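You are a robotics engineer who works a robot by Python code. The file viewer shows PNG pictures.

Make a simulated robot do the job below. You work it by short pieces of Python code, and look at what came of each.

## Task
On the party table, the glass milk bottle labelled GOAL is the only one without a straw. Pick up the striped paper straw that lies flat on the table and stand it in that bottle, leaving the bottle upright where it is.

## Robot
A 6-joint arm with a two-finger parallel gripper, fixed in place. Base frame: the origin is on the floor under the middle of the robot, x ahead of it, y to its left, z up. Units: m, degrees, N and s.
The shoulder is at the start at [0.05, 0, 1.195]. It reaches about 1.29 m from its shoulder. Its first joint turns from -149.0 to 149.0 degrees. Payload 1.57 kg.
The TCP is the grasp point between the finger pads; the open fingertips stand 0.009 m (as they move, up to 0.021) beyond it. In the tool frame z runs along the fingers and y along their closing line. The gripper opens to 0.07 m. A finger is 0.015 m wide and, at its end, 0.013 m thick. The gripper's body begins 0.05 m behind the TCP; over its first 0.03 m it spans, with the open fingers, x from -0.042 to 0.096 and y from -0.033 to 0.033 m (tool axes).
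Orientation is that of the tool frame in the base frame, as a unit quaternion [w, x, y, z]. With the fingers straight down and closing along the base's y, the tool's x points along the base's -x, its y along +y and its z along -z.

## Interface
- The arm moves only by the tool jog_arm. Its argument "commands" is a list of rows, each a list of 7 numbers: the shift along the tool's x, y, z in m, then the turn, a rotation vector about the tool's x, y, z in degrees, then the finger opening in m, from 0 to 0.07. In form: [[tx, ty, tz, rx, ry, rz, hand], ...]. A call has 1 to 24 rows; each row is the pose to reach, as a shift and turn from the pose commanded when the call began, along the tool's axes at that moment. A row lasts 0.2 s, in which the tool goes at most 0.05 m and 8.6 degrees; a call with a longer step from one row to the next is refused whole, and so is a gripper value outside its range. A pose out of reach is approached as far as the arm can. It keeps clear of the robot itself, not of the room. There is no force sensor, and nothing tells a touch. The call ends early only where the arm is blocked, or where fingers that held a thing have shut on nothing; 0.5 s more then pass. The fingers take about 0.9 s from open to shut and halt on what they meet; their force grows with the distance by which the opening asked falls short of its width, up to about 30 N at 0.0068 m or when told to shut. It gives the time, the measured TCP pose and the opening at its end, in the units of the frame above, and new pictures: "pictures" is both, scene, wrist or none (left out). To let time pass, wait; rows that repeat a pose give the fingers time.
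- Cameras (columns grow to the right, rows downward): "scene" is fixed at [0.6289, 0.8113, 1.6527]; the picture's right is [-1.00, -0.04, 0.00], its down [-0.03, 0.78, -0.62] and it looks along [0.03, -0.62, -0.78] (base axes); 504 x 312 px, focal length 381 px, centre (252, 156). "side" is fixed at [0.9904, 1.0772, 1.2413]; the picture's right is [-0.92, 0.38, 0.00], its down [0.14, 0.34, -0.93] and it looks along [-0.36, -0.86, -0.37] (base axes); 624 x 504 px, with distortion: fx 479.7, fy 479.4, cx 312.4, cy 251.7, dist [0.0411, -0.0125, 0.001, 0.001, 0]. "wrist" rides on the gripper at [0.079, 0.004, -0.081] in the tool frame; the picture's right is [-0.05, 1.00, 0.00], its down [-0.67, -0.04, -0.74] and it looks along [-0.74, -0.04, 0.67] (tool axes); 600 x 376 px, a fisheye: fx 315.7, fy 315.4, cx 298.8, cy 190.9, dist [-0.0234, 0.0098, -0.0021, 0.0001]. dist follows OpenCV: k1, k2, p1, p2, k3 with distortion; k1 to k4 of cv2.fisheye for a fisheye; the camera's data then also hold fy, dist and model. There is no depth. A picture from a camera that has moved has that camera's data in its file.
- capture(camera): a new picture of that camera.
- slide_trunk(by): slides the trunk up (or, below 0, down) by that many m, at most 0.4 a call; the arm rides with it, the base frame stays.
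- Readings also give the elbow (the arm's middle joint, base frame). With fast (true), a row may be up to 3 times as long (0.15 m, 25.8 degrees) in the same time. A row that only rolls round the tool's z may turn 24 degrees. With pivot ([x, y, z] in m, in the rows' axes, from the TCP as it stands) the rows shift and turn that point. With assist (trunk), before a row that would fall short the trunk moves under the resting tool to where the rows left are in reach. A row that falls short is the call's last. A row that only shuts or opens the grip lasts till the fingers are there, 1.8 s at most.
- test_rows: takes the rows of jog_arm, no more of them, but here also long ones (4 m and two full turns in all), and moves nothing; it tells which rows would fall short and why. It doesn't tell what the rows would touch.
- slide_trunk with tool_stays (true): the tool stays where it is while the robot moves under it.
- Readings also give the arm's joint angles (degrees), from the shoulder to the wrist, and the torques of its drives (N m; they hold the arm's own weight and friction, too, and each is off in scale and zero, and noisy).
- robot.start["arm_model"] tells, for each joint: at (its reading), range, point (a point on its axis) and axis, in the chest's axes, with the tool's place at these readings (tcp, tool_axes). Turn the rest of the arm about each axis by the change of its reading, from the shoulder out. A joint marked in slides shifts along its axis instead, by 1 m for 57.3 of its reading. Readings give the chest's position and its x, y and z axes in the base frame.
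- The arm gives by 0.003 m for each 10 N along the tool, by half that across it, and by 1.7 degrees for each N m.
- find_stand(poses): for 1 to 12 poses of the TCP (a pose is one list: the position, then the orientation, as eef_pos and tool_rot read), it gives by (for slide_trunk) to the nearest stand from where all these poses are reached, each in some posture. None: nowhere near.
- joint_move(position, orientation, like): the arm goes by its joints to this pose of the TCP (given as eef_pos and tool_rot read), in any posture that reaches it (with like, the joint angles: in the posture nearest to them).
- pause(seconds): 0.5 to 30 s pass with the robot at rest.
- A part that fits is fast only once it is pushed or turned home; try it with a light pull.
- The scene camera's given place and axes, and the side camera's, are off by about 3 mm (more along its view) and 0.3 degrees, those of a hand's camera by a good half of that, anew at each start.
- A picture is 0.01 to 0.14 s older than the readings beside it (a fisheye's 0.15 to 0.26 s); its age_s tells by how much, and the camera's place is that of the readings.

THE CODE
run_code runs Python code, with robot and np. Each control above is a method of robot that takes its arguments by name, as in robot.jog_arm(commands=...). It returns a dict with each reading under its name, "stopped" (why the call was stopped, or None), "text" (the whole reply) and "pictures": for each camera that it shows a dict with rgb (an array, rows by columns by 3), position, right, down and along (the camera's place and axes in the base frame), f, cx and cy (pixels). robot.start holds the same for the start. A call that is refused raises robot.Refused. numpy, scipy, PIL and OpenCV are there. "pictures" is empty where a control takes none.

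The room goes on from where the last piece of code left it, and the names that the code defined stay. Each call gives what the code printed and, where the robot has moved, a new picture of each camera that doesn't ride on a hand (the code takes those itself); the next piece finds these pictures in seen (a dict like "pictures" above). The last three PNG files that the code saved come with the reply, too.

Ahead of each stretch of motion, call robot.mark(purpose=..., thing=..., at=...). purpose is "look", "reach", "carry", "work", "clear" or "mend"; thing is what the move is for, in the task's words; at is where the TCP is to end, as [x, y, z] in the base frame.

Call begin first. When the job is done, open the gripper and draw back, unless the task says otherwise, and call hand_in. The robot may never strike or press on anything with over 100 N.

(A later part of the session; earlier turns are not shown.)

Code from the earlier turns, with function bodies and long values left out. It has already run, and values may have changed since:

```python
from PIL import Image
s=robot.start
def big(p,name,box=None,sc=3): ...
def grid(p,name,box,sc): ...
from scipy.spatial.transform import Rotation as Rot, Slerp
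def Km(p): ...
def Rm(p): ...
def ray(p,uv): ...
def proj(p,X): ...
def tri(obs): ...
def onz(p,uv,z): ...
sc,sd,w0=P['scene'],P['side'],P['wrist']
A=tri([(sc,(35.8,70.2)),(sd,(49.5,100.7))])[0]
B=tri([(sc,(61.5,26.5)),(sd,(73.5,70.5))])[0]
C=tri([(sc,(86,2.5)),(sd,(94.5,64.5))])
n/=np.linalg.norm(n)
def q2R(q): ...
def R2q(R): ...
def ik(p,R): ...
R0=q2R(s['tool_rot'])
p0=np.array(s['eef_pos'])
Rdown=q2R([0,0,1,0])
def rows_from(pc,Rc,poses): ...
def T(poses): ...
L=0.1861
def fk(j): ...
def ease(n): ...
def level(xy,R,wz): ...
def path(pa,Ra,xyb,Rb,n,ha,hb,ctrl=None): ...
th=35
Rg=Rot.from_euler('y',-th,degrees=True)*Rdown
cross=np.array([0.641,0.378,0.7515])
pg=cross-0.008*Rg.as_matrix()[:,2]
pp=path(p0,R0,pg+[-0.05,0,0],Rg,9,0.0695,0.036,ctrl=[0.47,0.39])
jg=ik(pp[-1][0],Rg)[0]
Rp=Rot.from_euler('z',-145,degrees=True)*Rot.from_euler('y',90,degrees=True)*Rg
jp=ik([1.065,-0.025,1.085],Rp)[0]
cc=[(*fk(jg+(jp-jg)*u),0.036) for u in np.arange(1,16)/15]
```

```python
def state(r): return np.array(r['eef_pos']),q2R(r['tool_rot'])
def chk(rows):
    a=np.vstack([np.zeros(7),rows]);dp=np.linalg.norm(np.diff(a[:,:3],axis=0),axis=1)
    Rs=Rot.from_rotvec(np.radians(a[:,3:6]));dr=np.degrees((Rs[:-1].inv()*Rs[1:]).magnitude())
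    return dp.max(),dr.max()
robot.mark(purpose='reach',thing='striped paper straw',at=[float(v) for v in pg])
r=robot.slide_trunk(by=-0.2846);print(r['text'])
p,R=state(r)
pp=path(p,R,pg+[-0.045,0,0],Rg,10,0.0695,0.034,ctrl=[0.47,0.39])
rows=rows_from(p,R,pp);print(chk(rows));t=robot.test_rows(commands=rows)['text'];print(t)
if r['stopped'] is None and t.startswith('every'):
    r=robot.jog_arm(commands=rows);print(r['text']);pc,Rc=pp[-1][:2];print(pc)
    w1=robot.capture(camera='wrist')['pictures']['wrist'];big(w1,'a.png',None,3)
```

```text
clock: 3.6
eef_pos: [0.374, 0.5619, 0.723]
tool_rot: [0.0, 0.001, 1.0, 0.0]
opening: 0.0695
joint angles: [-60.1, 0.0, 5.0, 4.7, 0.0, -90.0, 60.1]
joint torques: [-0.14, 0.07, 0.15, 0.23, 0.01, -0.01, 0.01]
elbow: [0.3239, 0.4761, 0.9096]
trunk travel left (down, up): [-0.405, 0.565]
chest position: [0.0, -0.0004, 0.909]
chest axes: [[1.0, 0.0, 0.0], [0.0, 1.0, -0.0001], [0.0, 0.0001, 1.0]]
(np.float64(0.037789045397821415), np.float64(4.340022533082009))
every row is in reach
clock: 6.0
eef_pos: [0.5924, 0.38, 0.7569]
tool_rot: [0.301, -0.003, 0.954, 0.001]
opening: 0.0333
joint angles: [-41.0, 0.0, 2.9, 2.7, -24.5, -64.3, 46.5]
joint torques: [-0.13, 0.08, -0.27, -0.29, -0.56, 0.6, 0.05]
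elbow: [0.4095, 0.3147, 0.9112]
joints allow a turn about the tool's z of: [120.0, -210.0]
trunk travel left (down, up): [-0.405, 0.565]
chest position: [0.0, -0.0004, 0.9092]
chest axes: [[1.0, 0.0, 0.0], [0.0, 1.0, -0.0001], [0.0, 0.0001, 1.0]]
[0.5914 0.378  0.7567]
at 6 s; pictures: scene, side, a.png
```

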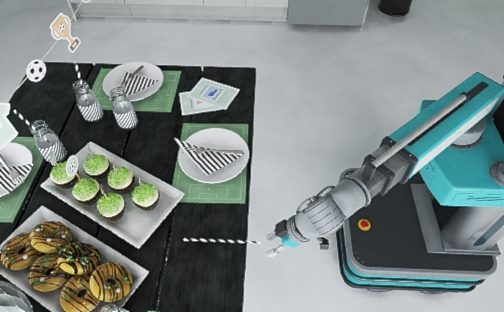

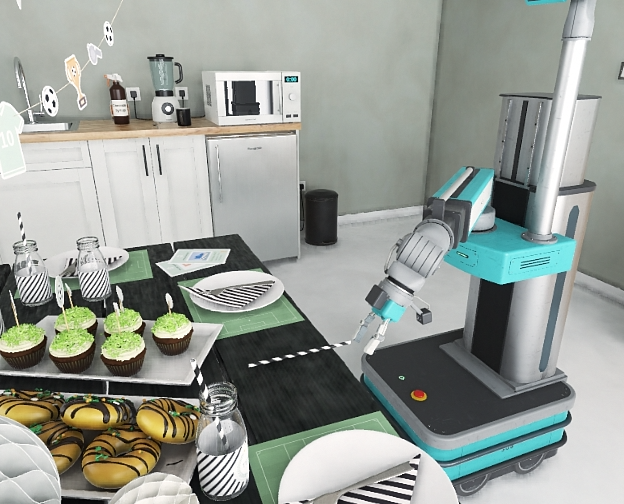

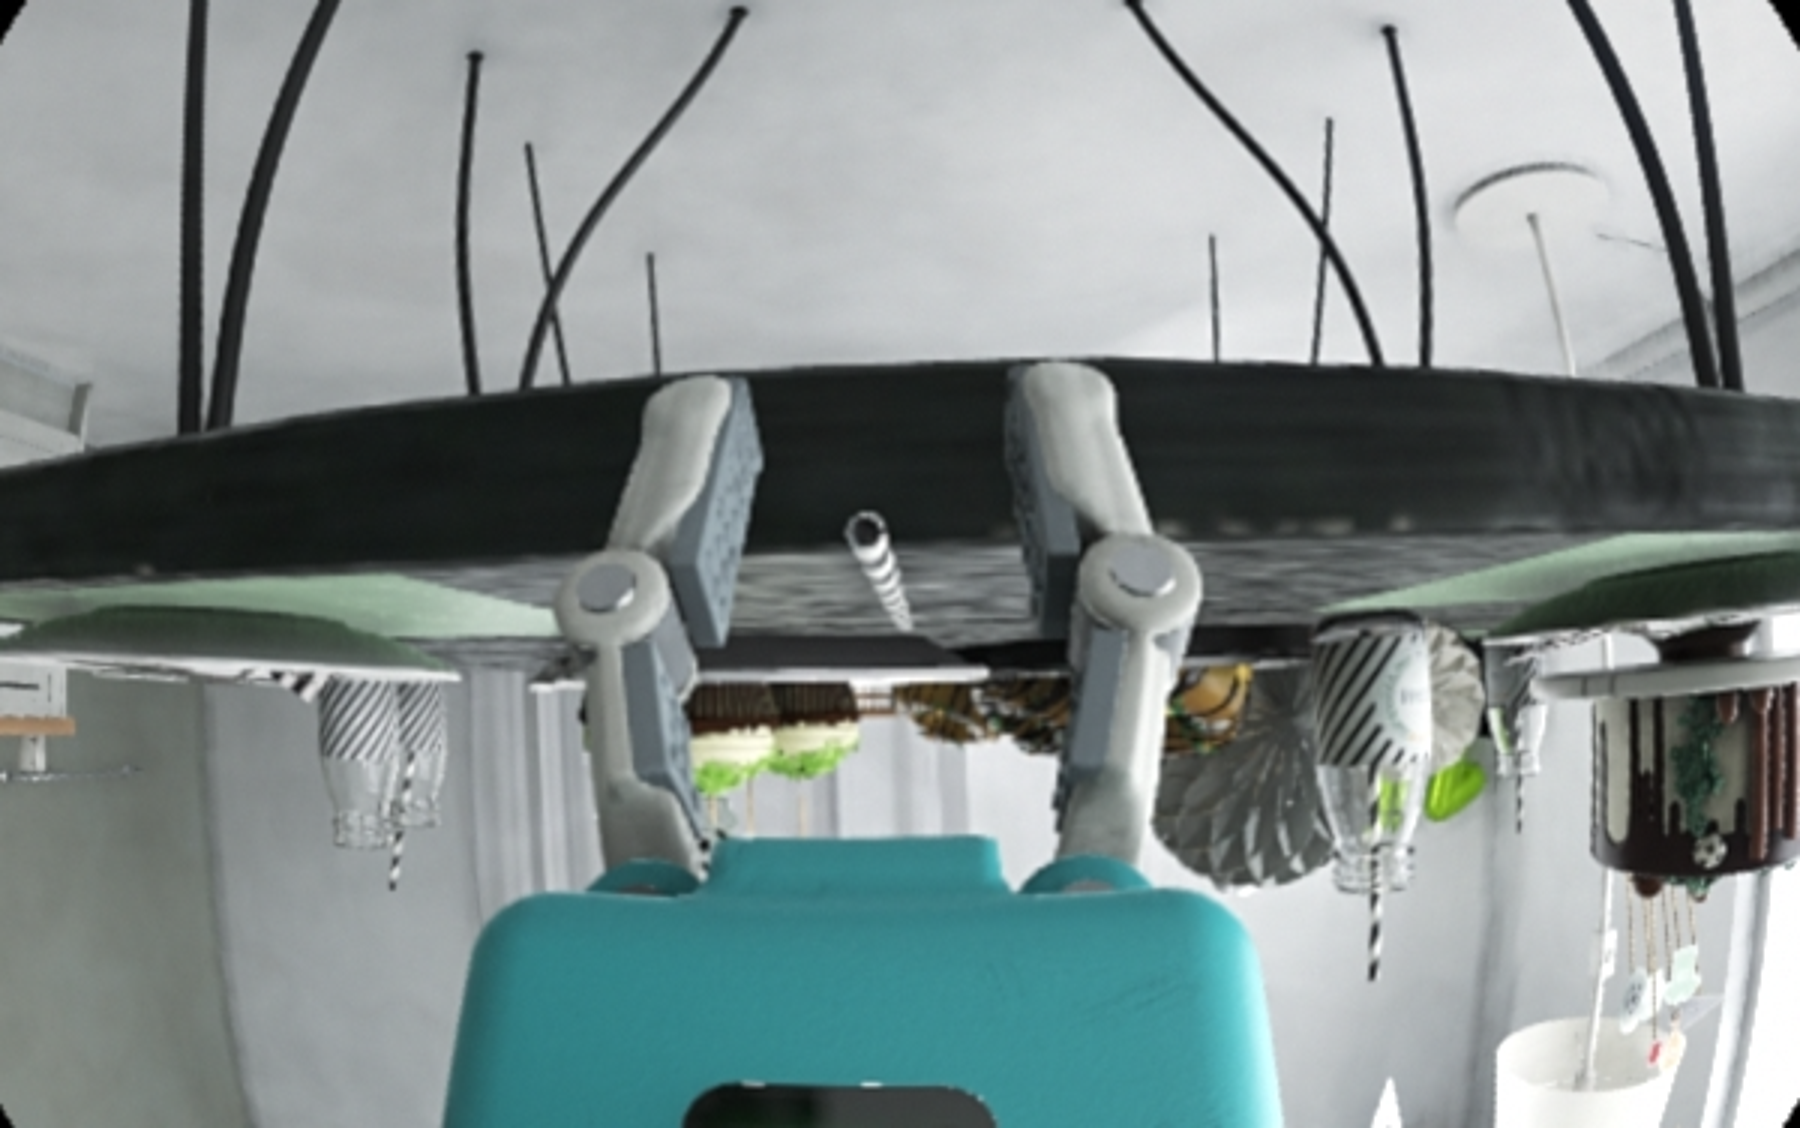

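```python
grid(w1,'a.png',(210,110,380,225),9)
a=grid(seen['scene'],None,(235,220,305,270),12); b=grid(seen['side'],None,(320,310,390,360),12)
Image.fromarray(np.hstack([a,b])).save('b.png')
p1,R1=state(r)
print({k:v for k,v in w1.items() if k!='rgb'})
print('near',tri([(sc,(260.5,242.2)),(sd,(350.4,341.5)),(w1,(288.3,176.3))]))
for uv,x in [((288.3,176.3),0.6245),((301.5,207),0.824)]:
    o,d=ray(w1,uv);print(o+d*(x-o[0])/d[0],(x-o[0])/d[0])
print('mouth',tri([(sc,(117,91)),(sd,(86.6,239.5)),(w1,(120,281.5))]))
```

```text
{'position': array([0.4799, 0.3828, 0.7773]), 'right': array([0.0388, 0.9988, 0.0311]), 'down': array([ 0.1192, -0.0355,  0.9922]), 'along': array([ 0.9921, -0.0347, -0.1204]), 'f': 315.7, 'cx': 298.8, 'cy': 190.9, 'fy': 315.4, 'dist': array([-0.0234,  0.0098, -0.0021,  0.0001]), 'model': 'fisheye', 'age_s': 0.244}
near (array([0.6236, 0.3768, 0.7508]), [array([ 0.8, -0.8]), array([-1.4, -0.8]), array([ 7.8, -4.7])])
[0.6245 0.3731 0.7527] 0.1469951375362293
[0.824  0.3732 0.7534] 0.34506557910216273
mouth (array([ 1.0636, -0.0249,  0.8854]), [array([ 0.7, -0.4]), array([ 0. , -1.5]), array([ 1.4, -1.7])])
at 6 s; pictures: a.png, b.png
```

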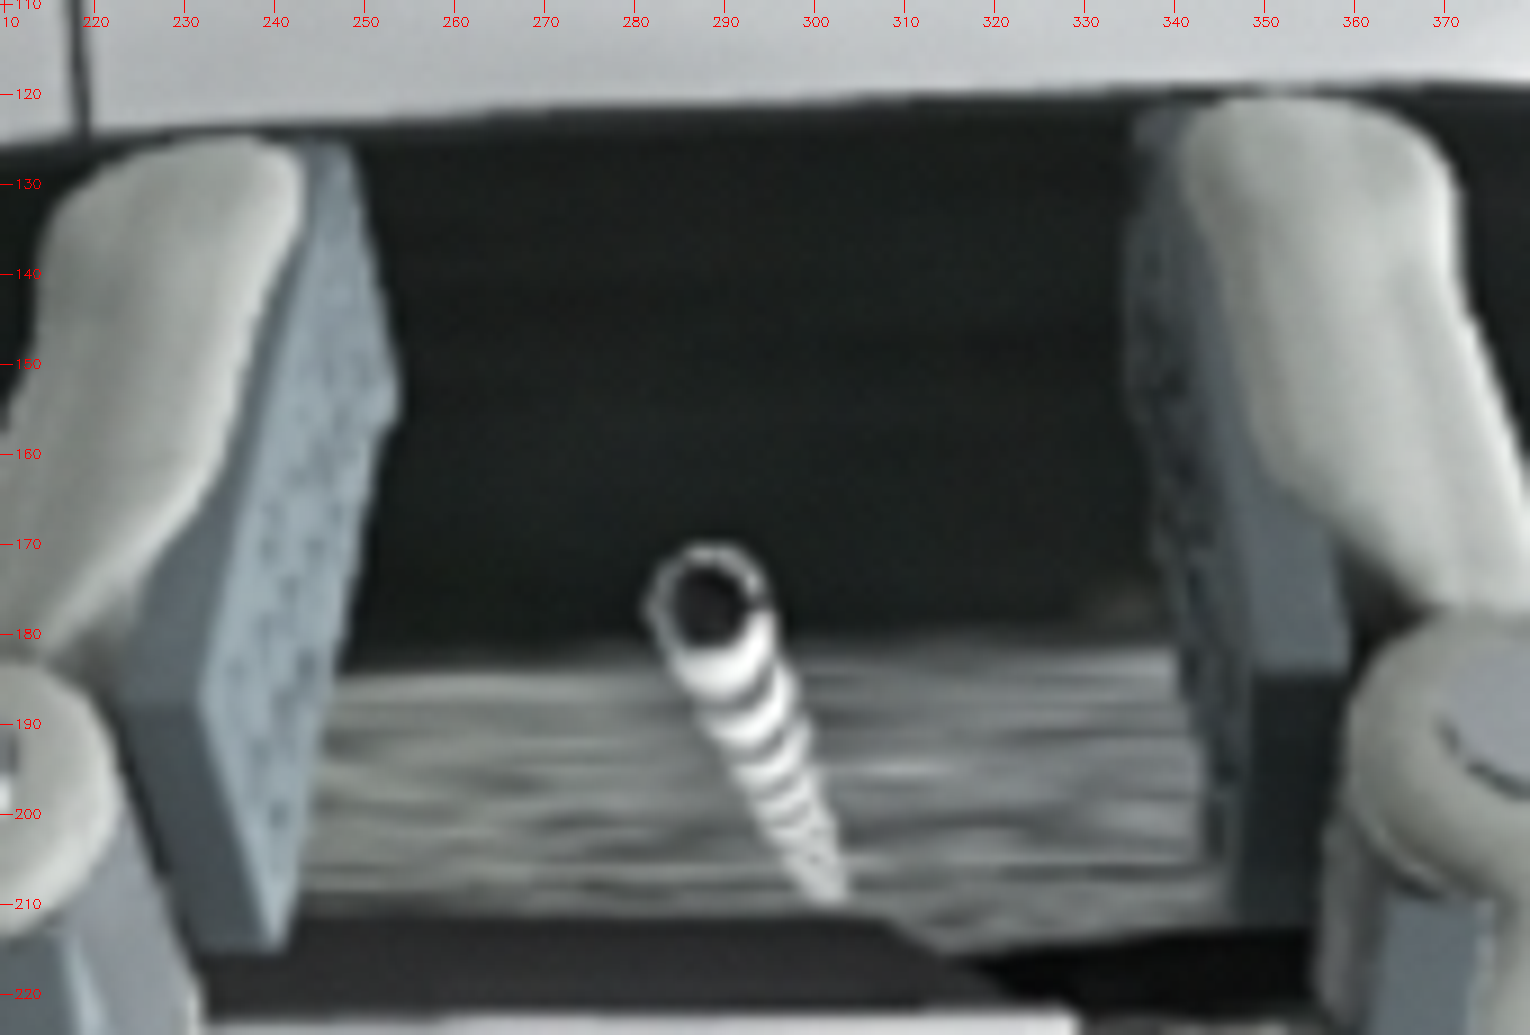

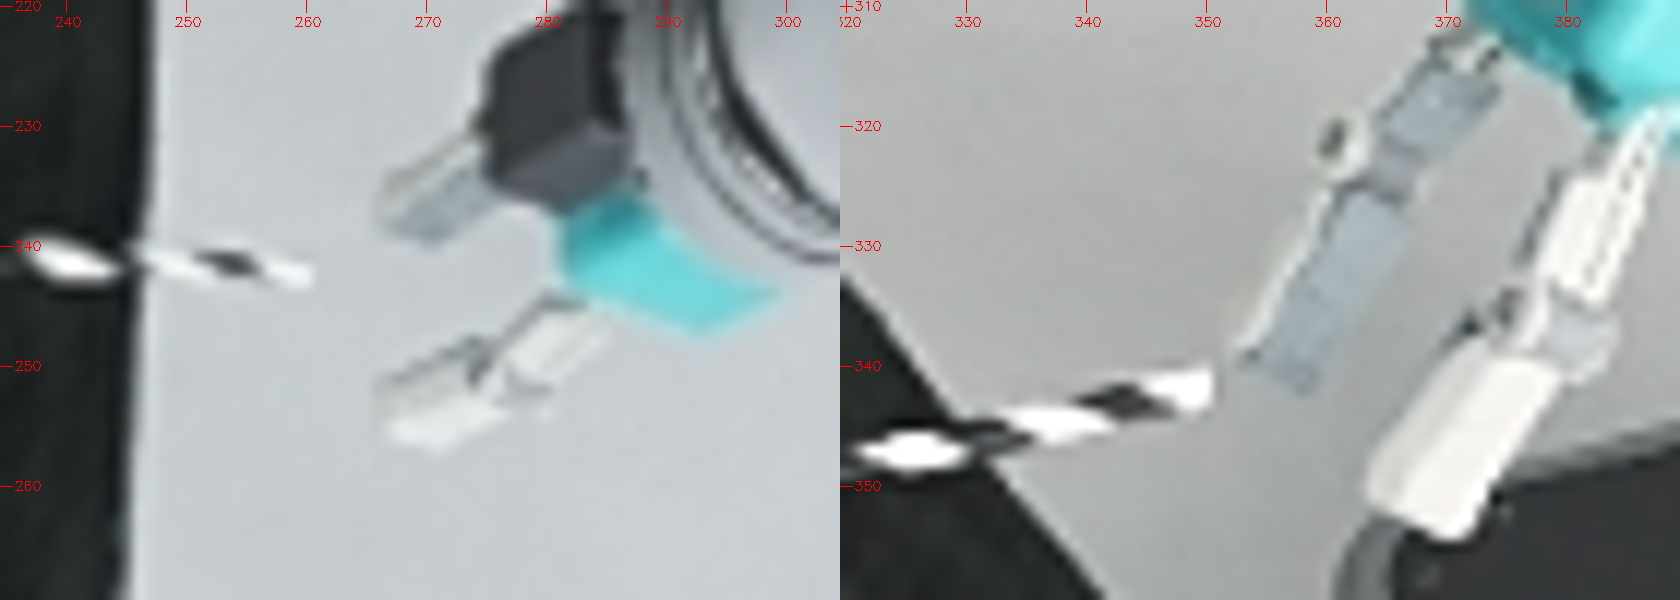

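```python
Rct=R0.inv()*Rot.from_matrix(Rm(w0)); pct=R0.inv().apply(w0['position']-p0);print(pct)
def tool_from_cam(w):
    R=Rot.from_matrix(Rm(w))*Rct.inv(); return w['position']-R.apply(pct),R
pt,Rt=tool_from_cam(w1);print(pt,np.degrees((Rg.inv()*Rt).as_rotvec()))
print('pad corner fixed cams',tri([(sc,(265.7,238.5)),(sd,(353.3,339.6))]),'model',pt+Rt.apply([-0.0075,-0.0167,0.019]))
def pair(w,ul,ur,op):
    pt,Rt=tool_from_cam(w);dl=Rt.inv().apply(ray(w,ul)[1]);dr=Rt.inv().apply(ray(w,ur)[1])
    t=np.linalg.lstsq(np.array([-dl,dr]).T,[0,op,0],rcond=None)[0];return pct+(t[0]*dl+t[1]*dr)/2
print(pair(w1,(248.5,126),(335.5,122),0.0333),pair(w1,(254,153),(334.3,149),0.0333),pair(w1,(231.7,188),(349,183.5),0.0333))
print(robot.capture(camera='scene')['text'])
```

```text
[ 0.0788  0.0034 -0.0799]
[0.5903 0.3797 0.757 ] [-0.0979  0.0097 -0.1179]
pad corner fixed cams (array([0.611 , 0.3666, 0.7452]), [array([0.6, 0.5]), array([-0.9, -0.4])]) model [0.6074 0.363  0.7458]
[ 0.0084 -0.0027  0.0177] [-0.0061 -0.0028  0.0186] [ 0.0143 -0.0024 -0.0199]
taken
at 6 s; pictures: none, as the robot has not moved
```

```python
tg=np.array([0.6335,0.3753])
robot.mark(purpose='reach',thing='striped paper straw',at=[0.6335,0.3755,0.757])
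pp=path(pc,Rc,tg,Rg,4,0.034,0.022)
pp.append((pp[-1][0],Rg,0.003))
rows=rows_from(pc,Rc,pp);print(chk(rows))
r=robot.jog_arm(commands=rows);print(r['text']);pc,Rc=pp[-1][:2]
w2=robot.capture(camera='wrist')['pictures']['wrist'];grid(w2,'a.png',(210,100,380,240),8)
a=grid(robot.capture(camera='scene')['pictures']['scene'],None,(175,215,305,265),10); b=grid(robot.capture(camera='side')['pictures']['side'],None,(245,310,375,375),10)
Image.fromarray(np.vstack([a,b])).save('b.png')
```

```text
(np.float64(0.012520740404927467), np.float64(6.361109630258572e-15))
clock: 8.1
eef_pos: [0.6355, 0.3762, 0.7578]
tool_rot: [0.302, -0.003, 0.953, 0.001]
opening: 0.0057
joint angles: [-38.2, 0.0, 3.8, 3.5, -23.4, -63.0, 43.6]
joint torques: [-0.02, 0.07, 0.22, 0.0, -0.44, 0.56, 0.0]
elbow: [0.4485, 0.3142, 0.9107]
joints allow a turn about the tool's z of: [120.0, -210.0]
trunk travel left (down, up): [-0.405, 0.565]
chest position: [0.0002, 0.001, 0.9104]
chest axes: [[1.0, 0.0, -0.0001], [0.0, 1.0, -0.0001], [0.0001, 0.0001, 1.0]]
at 8 s; pictures: scene, side, a.png, b.png
```

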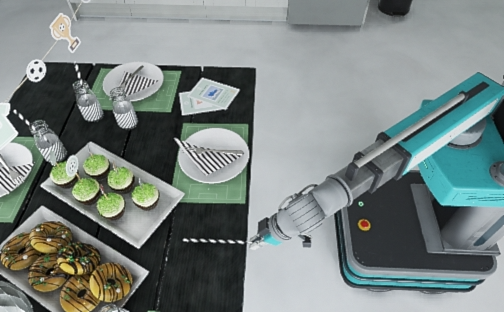

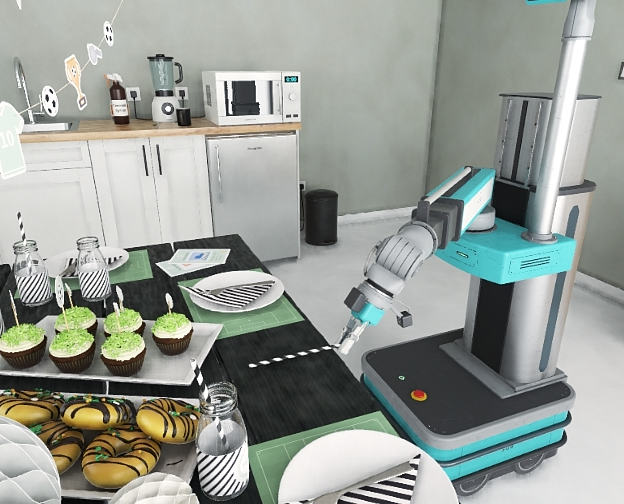

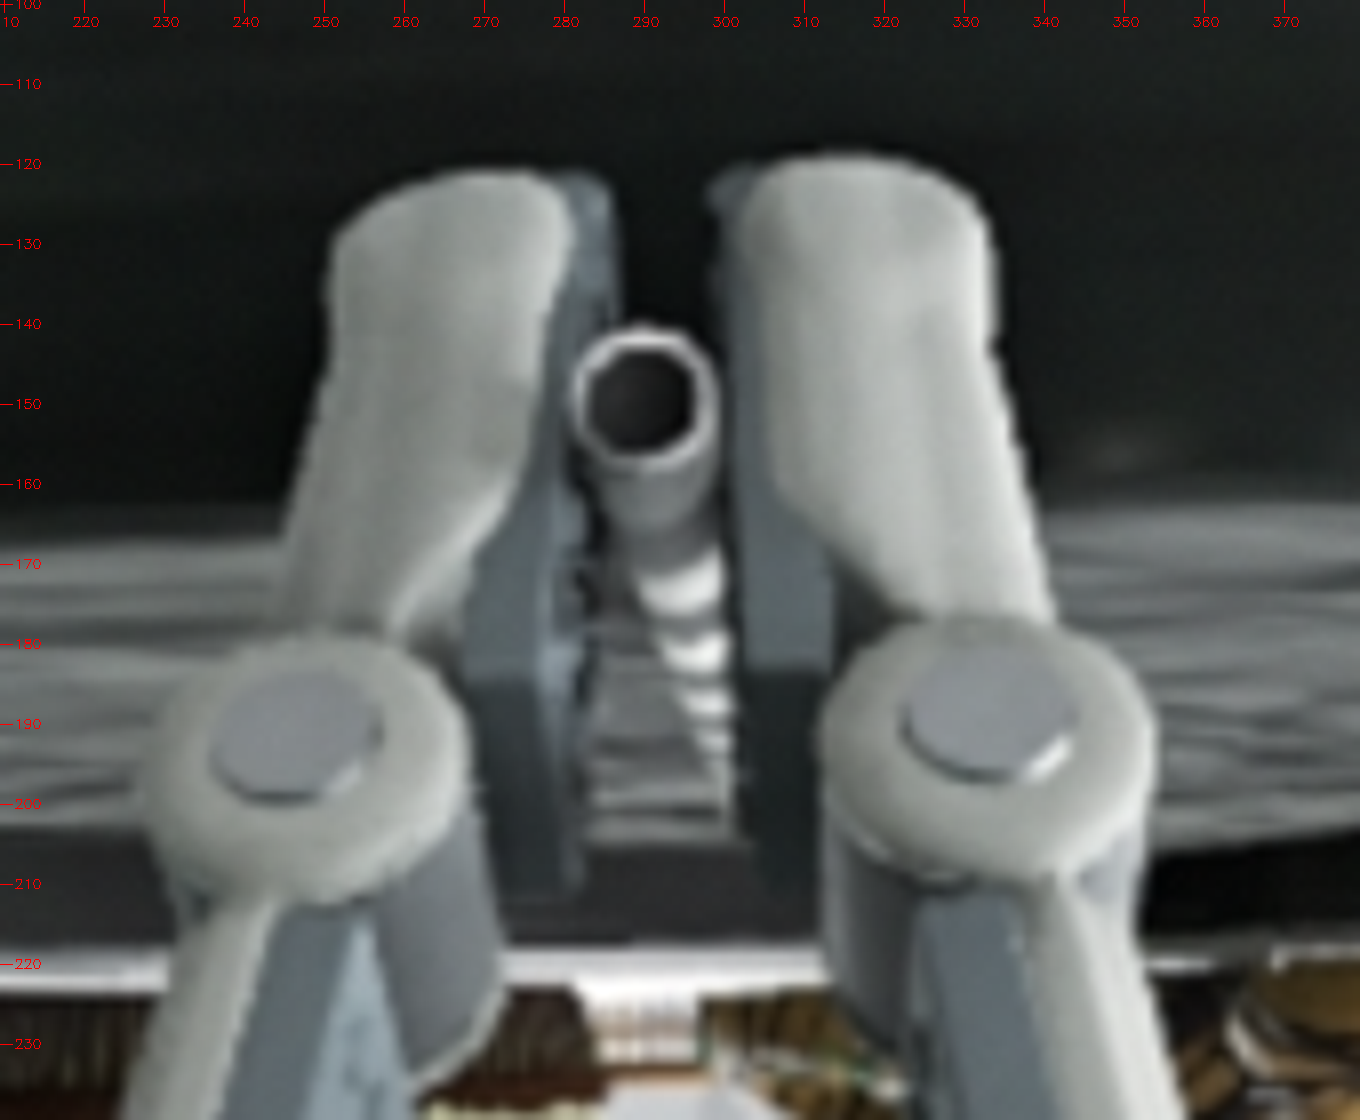

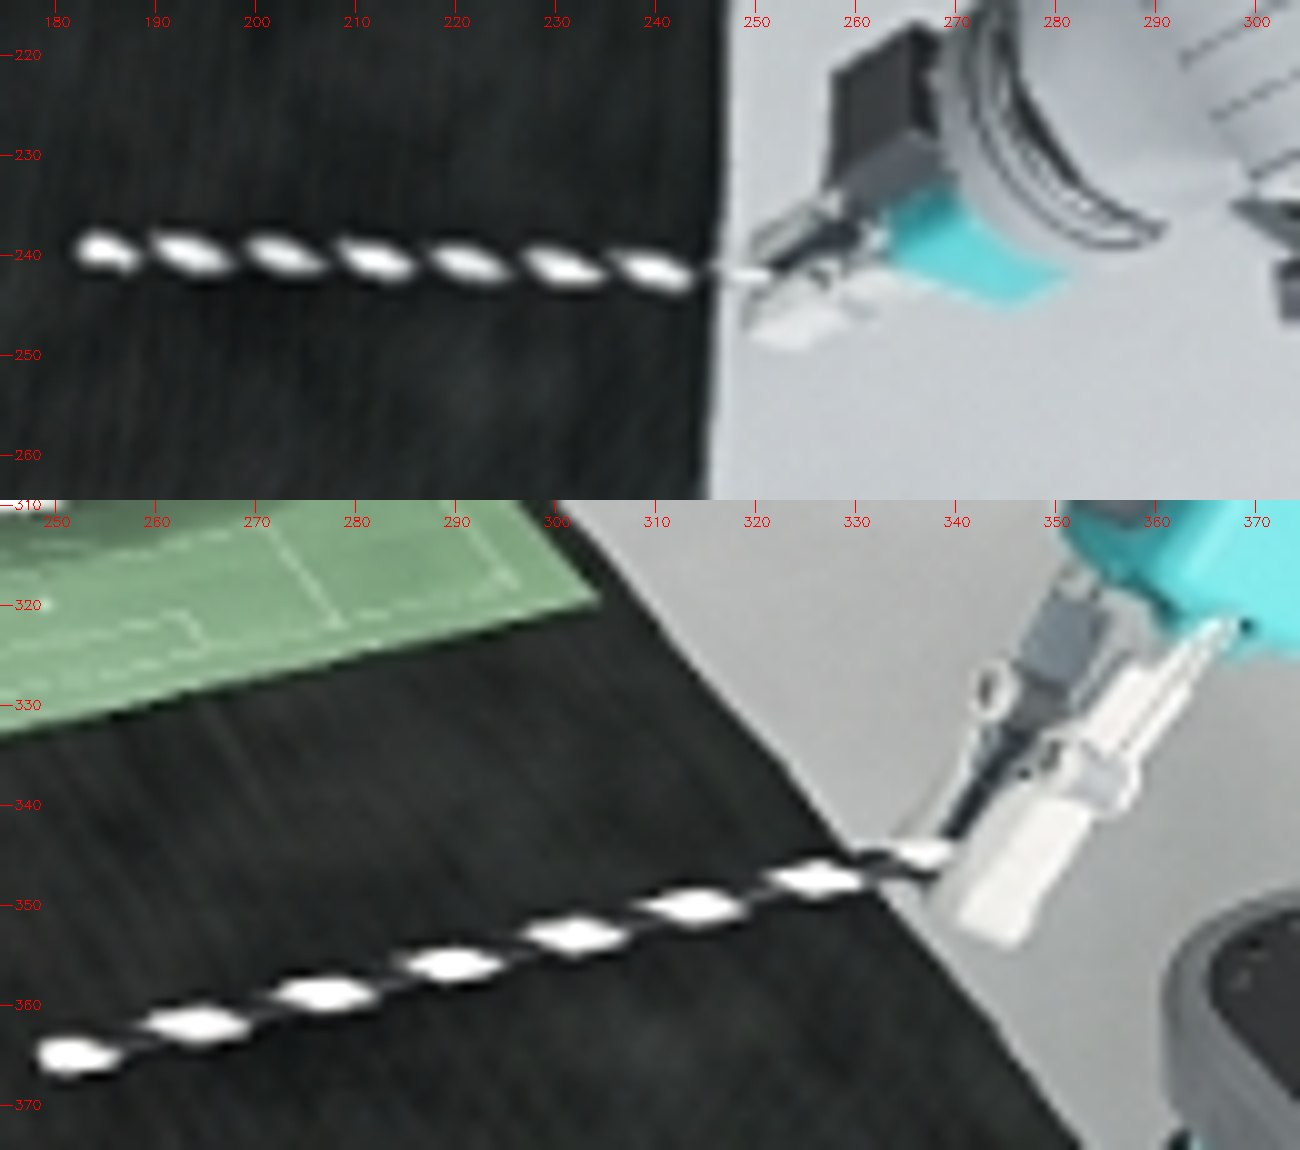

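```python
tipT=Rg.inv().apply([0.1865,0,-0.0055])
robot.mark(purpose='carry',thing='striped paper straw',at=[1.058,-0.030,1.091])
r=robot.slide_trunk(by=0.288);print(r['text'])
w3=robot.capture(camera='wrist')['pictures']['wrist'];big(w3,'a.png',None,3)
p,R=state(r)
G=np.array([[1.1132,0.3859,1.107],[1.096,0.345,1.108],[1.09,0.33,1.16],[1.06,0.257,1.16],[1.0456,0.2225,1.2014],[1.02,0.166,1.17],[1.009,0.134,1.236],[0.9936,0.097,1.2375],[0.98,0.065,1.25],[0.961,0.018,1.27],[0.952,-0.005,1.285],[0.948,-0.0125,1.315],[0.924,-0.0715,1.355]])
mouth=np.array([1.0625,-0.0275,0.883])
def carry(p,R,az,n=18):
    Rp=Rot.from_euler('z',az,degrees=True)*Rot.from_euler('y',90,degrees=True)*Rg
    ja=ik(p,R)[0];jb=ik(mouth-Rp.apply(tipT),Rp)[0];jb[2]=ja[2];out=[]
    for u in ease(n):
        j=ja+(jb-ja)*u; j[1]=ja[1]+(jb[1]-ja[1])*u**2.2
        out.append((*fk(j),0.003))
    return out
cc=carry(p,R,-140,22)
for q,Q,h in cc:
    cam=q+Q.apply([0.085,0,-0.09]);w=q+Q.apply([0,0,-L])
    print(q,'tip',q+Q.apply(tipT),'cam %.3f wrist %.3f'%(np.linalg.norm(G-cam,axis=1).min(),np.linalg.norm(G-w,axis=1).min()))
rows=rows_from(p,R,cc);print(chk(rows),robot.test_rows(commands=rows)['text'])
print('topper',tri([(sc,(140,179.5)),(sd,(167.5,293))]))
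```

```text
clock: 11.7
eef_pos: [0.6339, 0.376, 1.0449]
tool_rot: [0.302, -0.002, 0.953, 0.001]
opening: 0.0057
joint angles: [-38.2, 0.0, 3.8, 3.5, -23.4, -63.0, 43.6]
joint torques: [-0.19, 0.02, 0.13, 0.21, -0.44, 0.58, 0.01]
elbow: [0.4505, 0.3131, 1.2009]
trunk travel left (down, up): [-0.693, 0.277]
chest position: [-0.0003, -0.001, 1.1974]
chest axes: [[1.0, 0.0, 0.0], [0.0, 1.0, 0.0], [0.0, 0.0, 1.0]]
[0.6391 0.368  1.0431] tip [0.8253 0.3604 1.0347] cam 0.551 wrist 0.526
[0.6455 0.3584 1.0412] tip [0.8308 0.3406 1.0282] cam 0.543 wrist 0.512
[0.6533 0.3475 1.0392] tip [0.8366 0.3183 1.0202] cam 0.532 wrist 0.497
[0.6625 0.3355 1.0373] tip [0.8425 0.2939 1.011 ] cam 0.519 wrist 0.480
[0.6733 0.3227 1.0358] tip [0.8483 0.2684 1.0006] cam 0.503 wrist 0.461
[0.6858 0.3091 1.0347] tip [0.854  0.2424 0.9891] cam 0.485 wrist 0.440
[0.7002 0.2949 1.0342] tip [0.8596 0.2167 0.9769] cam 0.462 wrist 0.417
[0.7167 0.2799 1.0343] tip [0.8655 0.1917 0.9642] cam 0.436 wrist 0.392
[0.7355 0.2641 1.0352] tip [0.8718 0.1682 0.9514] cam 0.407 wrist 0.365
[0.7564 0.2472 1.0369] tip [0.8789 0.1462 0.9389] cam 0.373 wrist 0.337
[0.7795 0.2292 1.0393] tip [0.8872 0.1261 0.9271] cam 0.336 wrist 0.307
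[0.8046 0.2097 1.0425] tip [0.8971 0.1079 0.9165] cam 0.297 wrist 0.276
[0.8313 0.1888 1.0464] tip [0.9089 0.0912 0.9075] cam 0.255 wrist 0.245
[0.8594 0.1662 1.0508] tip [0.9226 0.0759 0.9003] cam 0.213 wrist 0.215
[0.8881 0.1421 1.0558] tip [0.9382 0.0615 0.8951] cam 0.174 wrist 0.184
[0.9171 0.1166 1.0611] tip [0.9555 0.0477 0.892 ] cam 0.136 wrist 0.157
[0.9455 0.0903 1.0665] tip [0.9741 0.0342 0.8909] cam 0.095 wrist 0.136
[0.9728 0.0636 1.072 ] tip [0.9934 0.0208 0.8915] cam 0.067 wrist 0.122
[0.9984 0.0371 1.0772] tip [1.0126 0.0077 0.8935] cam 0.057 wrist 0.119
[1.0215 0.0119 1.0822] tip [ 1.0311 -0.0051  0.8966] cam 0.076 wrist 0.125
[ 1.0416 -0.0111  1.0866] tip [ 1.048  -0.017   0.9002] cam 0.095 wrist 0.138
[ 1.0583 -0.031   1.0903] tip [ 1.0625 -0.0275  0.9038] cam 0.117 wrist 0.152
(np.float64(0.03916772215488568), np.float64(8.71070831706085)) every row is in reach
topper (array([0.9332, 0.2763, 0.8646]), [array([0.1, 0. ]), array([-0.1, -0. ])])
at 12 s; pictures: scene, side, a.png
```

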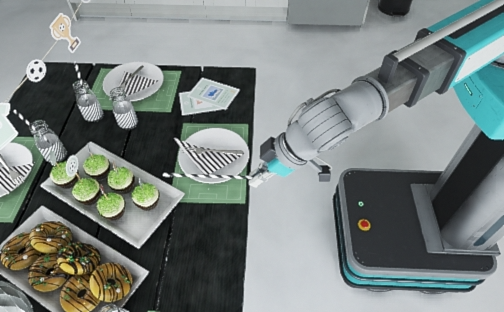

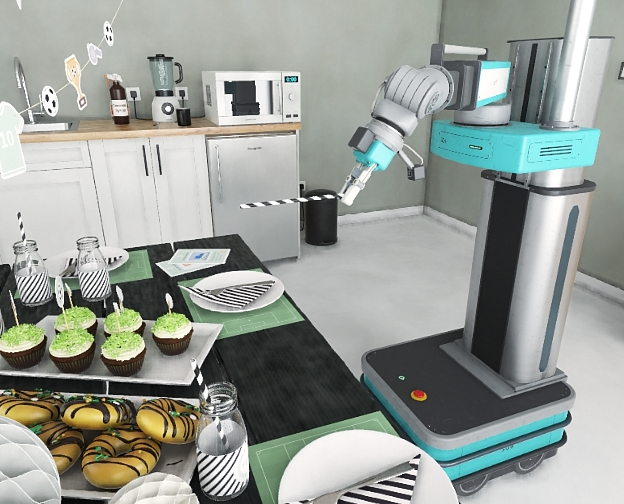

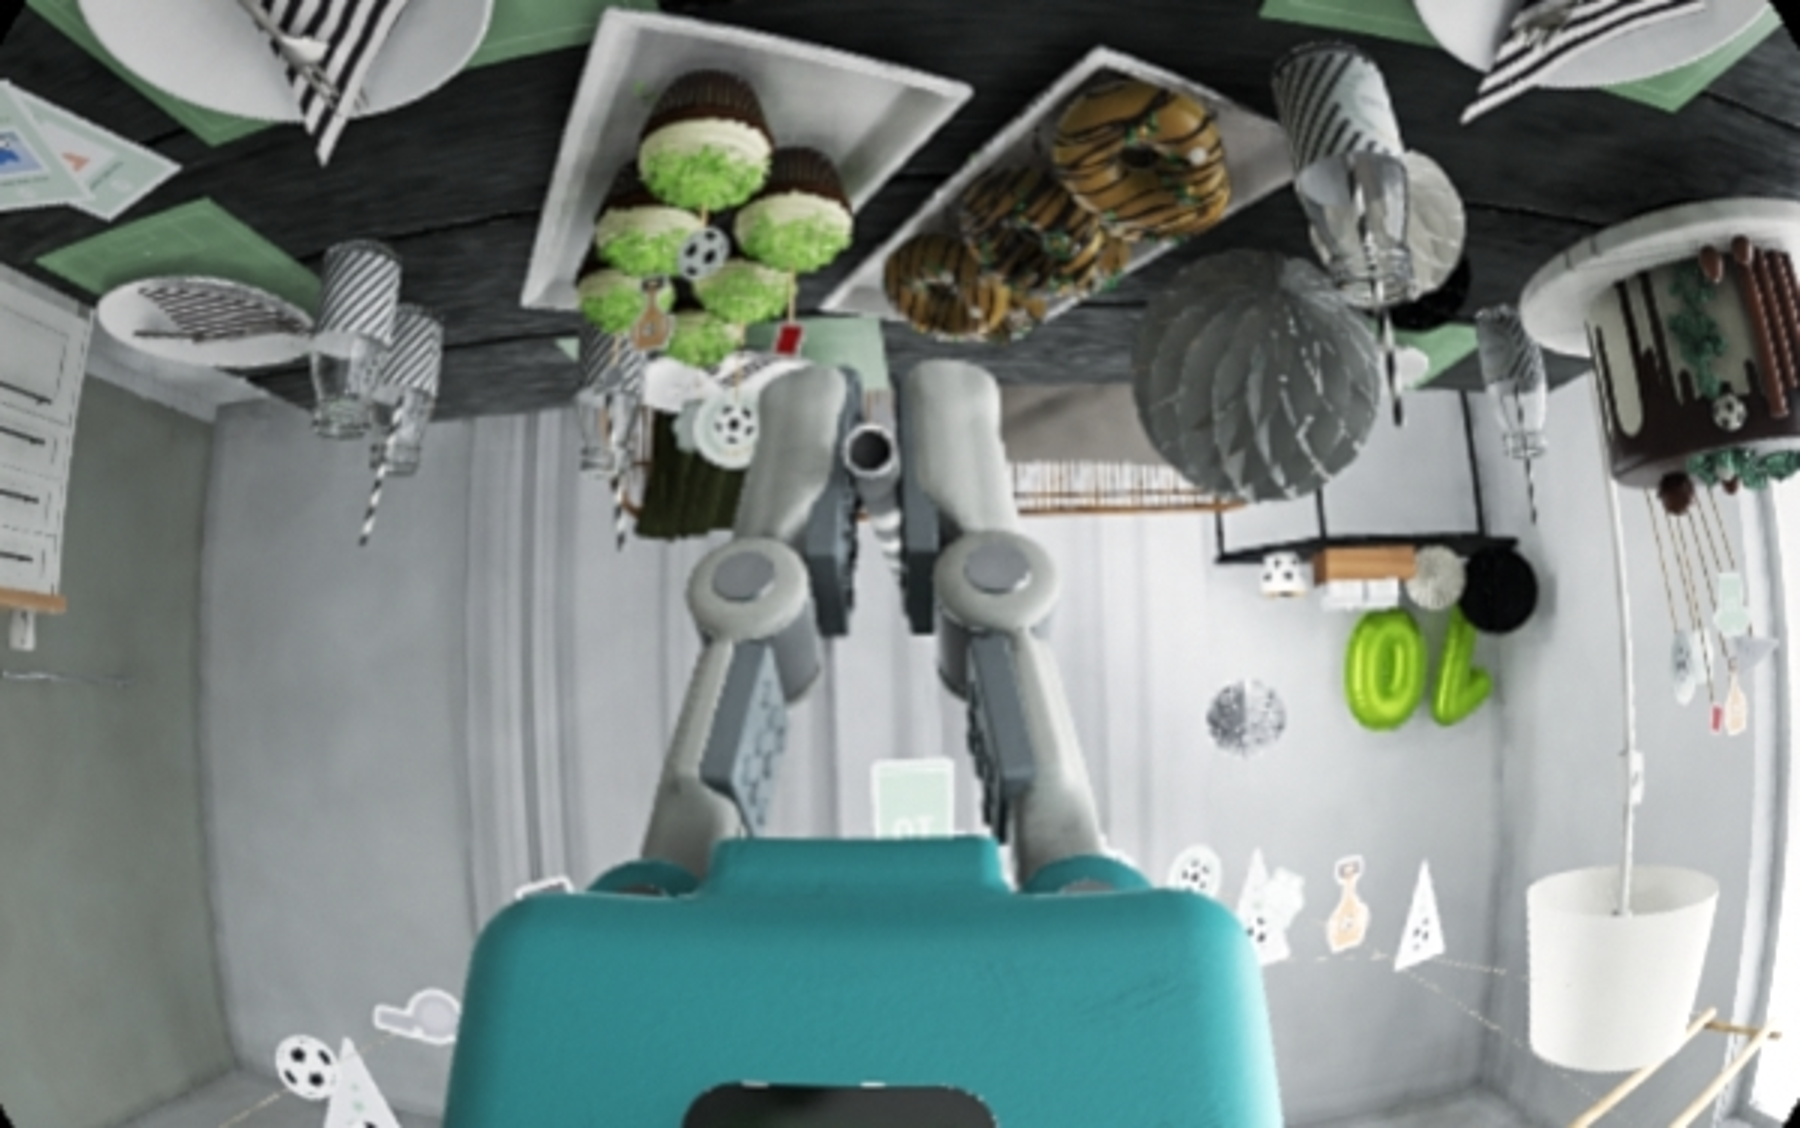

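```python
def carry(p,R,az,n=24):
    Rp=Rot.from_euler('z',az,degrees=True)*Rot.from_euler('y',90,degrees=True)*Rg
    ja=ik(p,R)[0];jb=ik(mouth-Rp.apply(tipT),Rp)[0];jb[2]=ja[2];out=[]
    v=np.ones(n);v[0]=0.5;v[1]=0.85;v[-3:]=[0.85,0.6,0.3]
    for u in np.cumsum(v)/v.sum():
        u=min(u,1)
        j=ja+(jb-ja)*u; j[1]=ja[1]+(jb[1]-ja[1])*u**2.2; j[0]=ja[0]+(jb[0]-ja[0])*(1-(1-u)**2.0)
        out.append((*fk(j),0.003))
    return out
cc=carry(p,R,-138)
for q,Q,h in cc:
    cam=q+Q.apply([0.085,0,-0.09]);w=q+Q.apply([0,0,-L])
    print(q,'tip',q+Q.apply(tipT),cam,'cam %.3f wrist %.3f'%(np.linalg.norm(G-cam,axis=1).min(),np.linalg.norm(G-w,axis=1).min()))
rows=rows_from(p,R,cc);print(chk(rows),robot.test_rows(commands=rows)['text'])
print('tip',tri([(seen['scene'],(163.3,174.8)),(seen['side'],(240,206.5))]),p+R.apply(tipT))
print('mouth',tri([(w3,(113.5,142)),(w1,(120,281.5)),(sd,(86.6,239.5))]))
print('garland ball in wrist',proj(w3,[0.961,0.018,1.295]),proj(w3,[0.99,0.09,1.26]),proj(w3,[1.02,0.166,1.17]))
for uv in [(140,331),(102,346),(116,347),(75,374)]:
    o,d=ray(w3,uv);print(uv,o+d*((A-o)@n)/(d@n))
```

```text
[0.6449 0.3582 1.0432] tip [0.8311 0.3483 1.0352] [0.5242 0.3638 1.0699] cam 0.543 wrist 0.517
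[0.6622 0.3287 1.0407] tip [0.8462 0.3012 1.0268] [0.5432 0.3443 1.071 ] cam 0.519 wrist 0.487
[0.6805 0.2955 1.0382] tip [0.8598 0.2486 1.0165] [0.5648 0.3219 1.0733] cam 0.491 wrist 0.456
[0.6972 0.2639 1.0362] tip [0.8696 0.1994 1.0059] [0.5858 0.3    1.0765] cam 0.464 wrist 0.425
[0.7126 0.2341 1.0348] tip [0.8763 0.154  0.995 ] [0.6065 0.2786 1.0806] cam 0.438 wrist 0.396
[0.7272 0.206  1.0338] tip [0.8808 0.1126 0.9841] [0.6271 0.2576 1.0855] cam 0.412 wrist 0.369
[0.7413 0.1797 1.0334] tip [0.8837 0.0754 0.9731] [0.6478 0.2368 1.0911] cam 0.387 wrist 0.345
[0.7552 0.1549 1.0335] tip [0.8858 0.0423 0.9622] [0.6686 0.2161 1.0974] cam 0.362 wrist 0.323
[0.7693 0.1318 1.0341] tip [0.8875 0.0134 0.9515] [0.6897 0.1956 1.1043] cam 0.338 wrist 0.301
[0.7837 0.1102 1.0352] tip [ 0.8894 -0.0114  0.9413] [0.7111 0.1751 1.1118] cam 0.314 wrist 0.281
[0.7986 0.0901 1.0368] tip [ 0.8921 -0.0323  0.9316] [0.7329 0.1546 1.1196] cam 0.292 wrist 0.263
[0.8142 0.0714 1.039 ] tip [ 0.8959 -0.0494  0.9225] [0.7551 0.1342 1.1278] cam 0.265 wrist 0.246
[0.8307 0.0541 1.0416] tip [ 0.9011 -0.0627  0.9143] [0.7777 0.1138 1.1362] cam 0.237 wrist 0.230
[0.8483 0.0383 1.0447] tip [ 0.9081 -0.0726  0.9071] [0.8009 0.0937 1.1447] cam 0.210 wrist 0.216
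[0.8669 0.0238 1.0483] tip [ 0.9171 -0.0791  0.901 ] [0.8246 0.0739 1.1533] cam 0.183 wrist 0.203
[0.8867 0.0107 1.0523] tip [ 0.9283 -0.0824  0.8961] [0.8491 0.0545 1.1618] cam 0.158 wrist 0.192
[ 0.9079 -0.0008  1.0568] tip [ 0.9416 -0.0826  0.8926] [0.8743 0.0357 1.1702] cam 0.133 wrist 0.182
[ 0.9305 -0.0107  1.0617] tip [ 0.9573 -0.0798  0.8905] [0.9004 0.0178 1.1784] cam 0.110 wrist 0.173
[ 0.9545 -0.0189  1.067 ] tip [ 0.9753 -0.0741  0.8901] [0.9274 0.0009 1.1862] cam 0.092 wrist 0.166
[ 0.98   -0.0252  1.0727] tip [ 0.9956 -0.0656  0.8913] [ 0.9556 -0.0146  1.1937] cam 0.083 wrist 0.160
[ 1.0071 -0.0294  1.0788] tip [ 1.0181 -0.0542  0.8942] [ 0.985  -0.0285  1.2006] cam 0.087 wrist 0.156
[ 1.0314 -0.0312  1.0843] tip [ 1.0389 -0.0424  0.8982] [ 1.0111 -0.0388  1.2062] cam 0.099 wrist 0.155
[ 1.0493 -0.0314  1.0883] tip [ 1.0545 -0.0327  0.9018] [ 1.0301 -0.0451  1.2098] cam 0.111 wrist 0.155
[ 1.0584 -0.0312  1.0903] tip [ 1.0625 -0.0275  0.9038] [ 1.0399 -0.0479  1.2115] cam 0.118 wrist 0.156
(np.float64(0.03802867227919301), np.float64(8.143126397524473)) every row is in reach
tip (array([0.8216, 0.3819, 1.0386]), [array([0.5, 0.3]), array([-0.7, -0.3])]) [0.8204 0.3768 1.0399]
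mouth (array([ 1.0627, -0.0261,  0.8855]), [array([-0.,  0.]), array([ 0.7, -1.6]), array([ 0.5, -1.7])])
garland ball in wrist [107.2506 356.8451] [145.4763 340.4023] [186.6533 290.9191]
(140, 331) [0.9876 0.0825 1.2426]
(102, 346) [0.9584 0.0119 1.2741]
(116, 347) [0.9687 0.0369 1.2746]
(75, 374) [ 0.9325 -0.0507  1.3363]
at 12 s; pictures: scene, side
```

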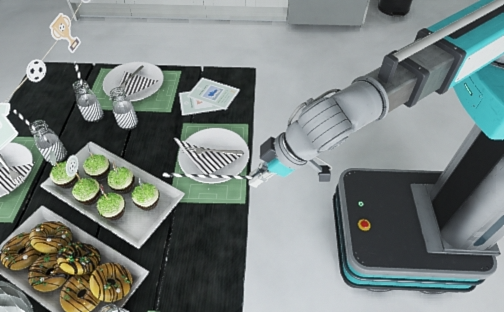

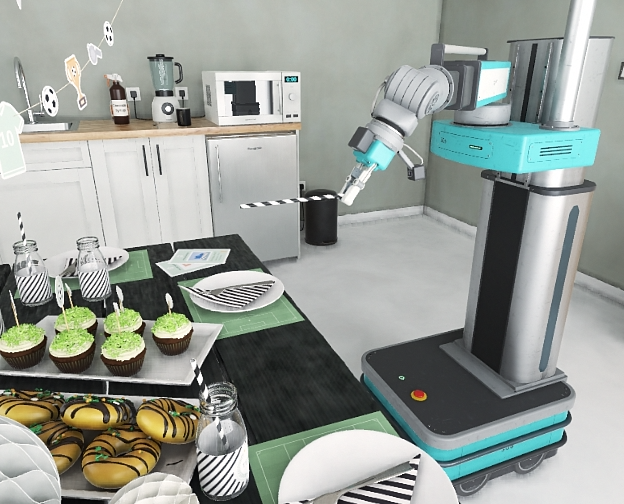

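```python
robot.mark(purpose='carry',thing='striped paper straw',at=[float(v) for v in cc[-1][0]])
r=robot.jog_arm(commands=rows);print(r['text']);pc,Rc=cc[-1][:2]
import time
def cap(c): return robot.capture(camera=c)['pictures'][c]
s4=cap('scene');d4=cap('side');w4=cap('wrist');big(w4,'a.png',None,3)
a=grid(s4,None,(60,10,160,135),8); b=grid(d4,None,(20,140,140,306),6)
Image.fromarray(np.hstack([a[:996],b])).save('b.png')
grid(w4,'c.png',(230,120,370,260),8)
print(tool_from_cam(w4)[0],pc)
```

```text
clock: 17.0
eef_pos: [1.0586, -0.0319, 1.0905]
tool_rot: [-0.165, 0.829, 0.316, 0.43]
opening: 0.0057
joint angles: [8.4, 0.0, 12.3, 12.1, 47.3, -58.5, 115.8]
joint torques: [0.39, 0.09, -0.11, -0.05, 0.8, 0.58, -0.05]
elbow: [0.8439, -0.1178, 1.196]
joints allow a turn about the tool's z of: [50.0, -280.0]
trunk travel left (down, up): [-0.693, 0.277]
chest position: [-0.0002, -0.001, 1.1974]
chest axes: [[1.0, 0.0, -0.0001], [0.0, 1.0, 0.0], [0.0001, 0.0, 1.0]]
[ 1.06   -0.0323  1.091 ] [ 1.0584 -0.0312  1.0903]
at 17 s; pictures: scene, side, a.png, b.png, c.png
```

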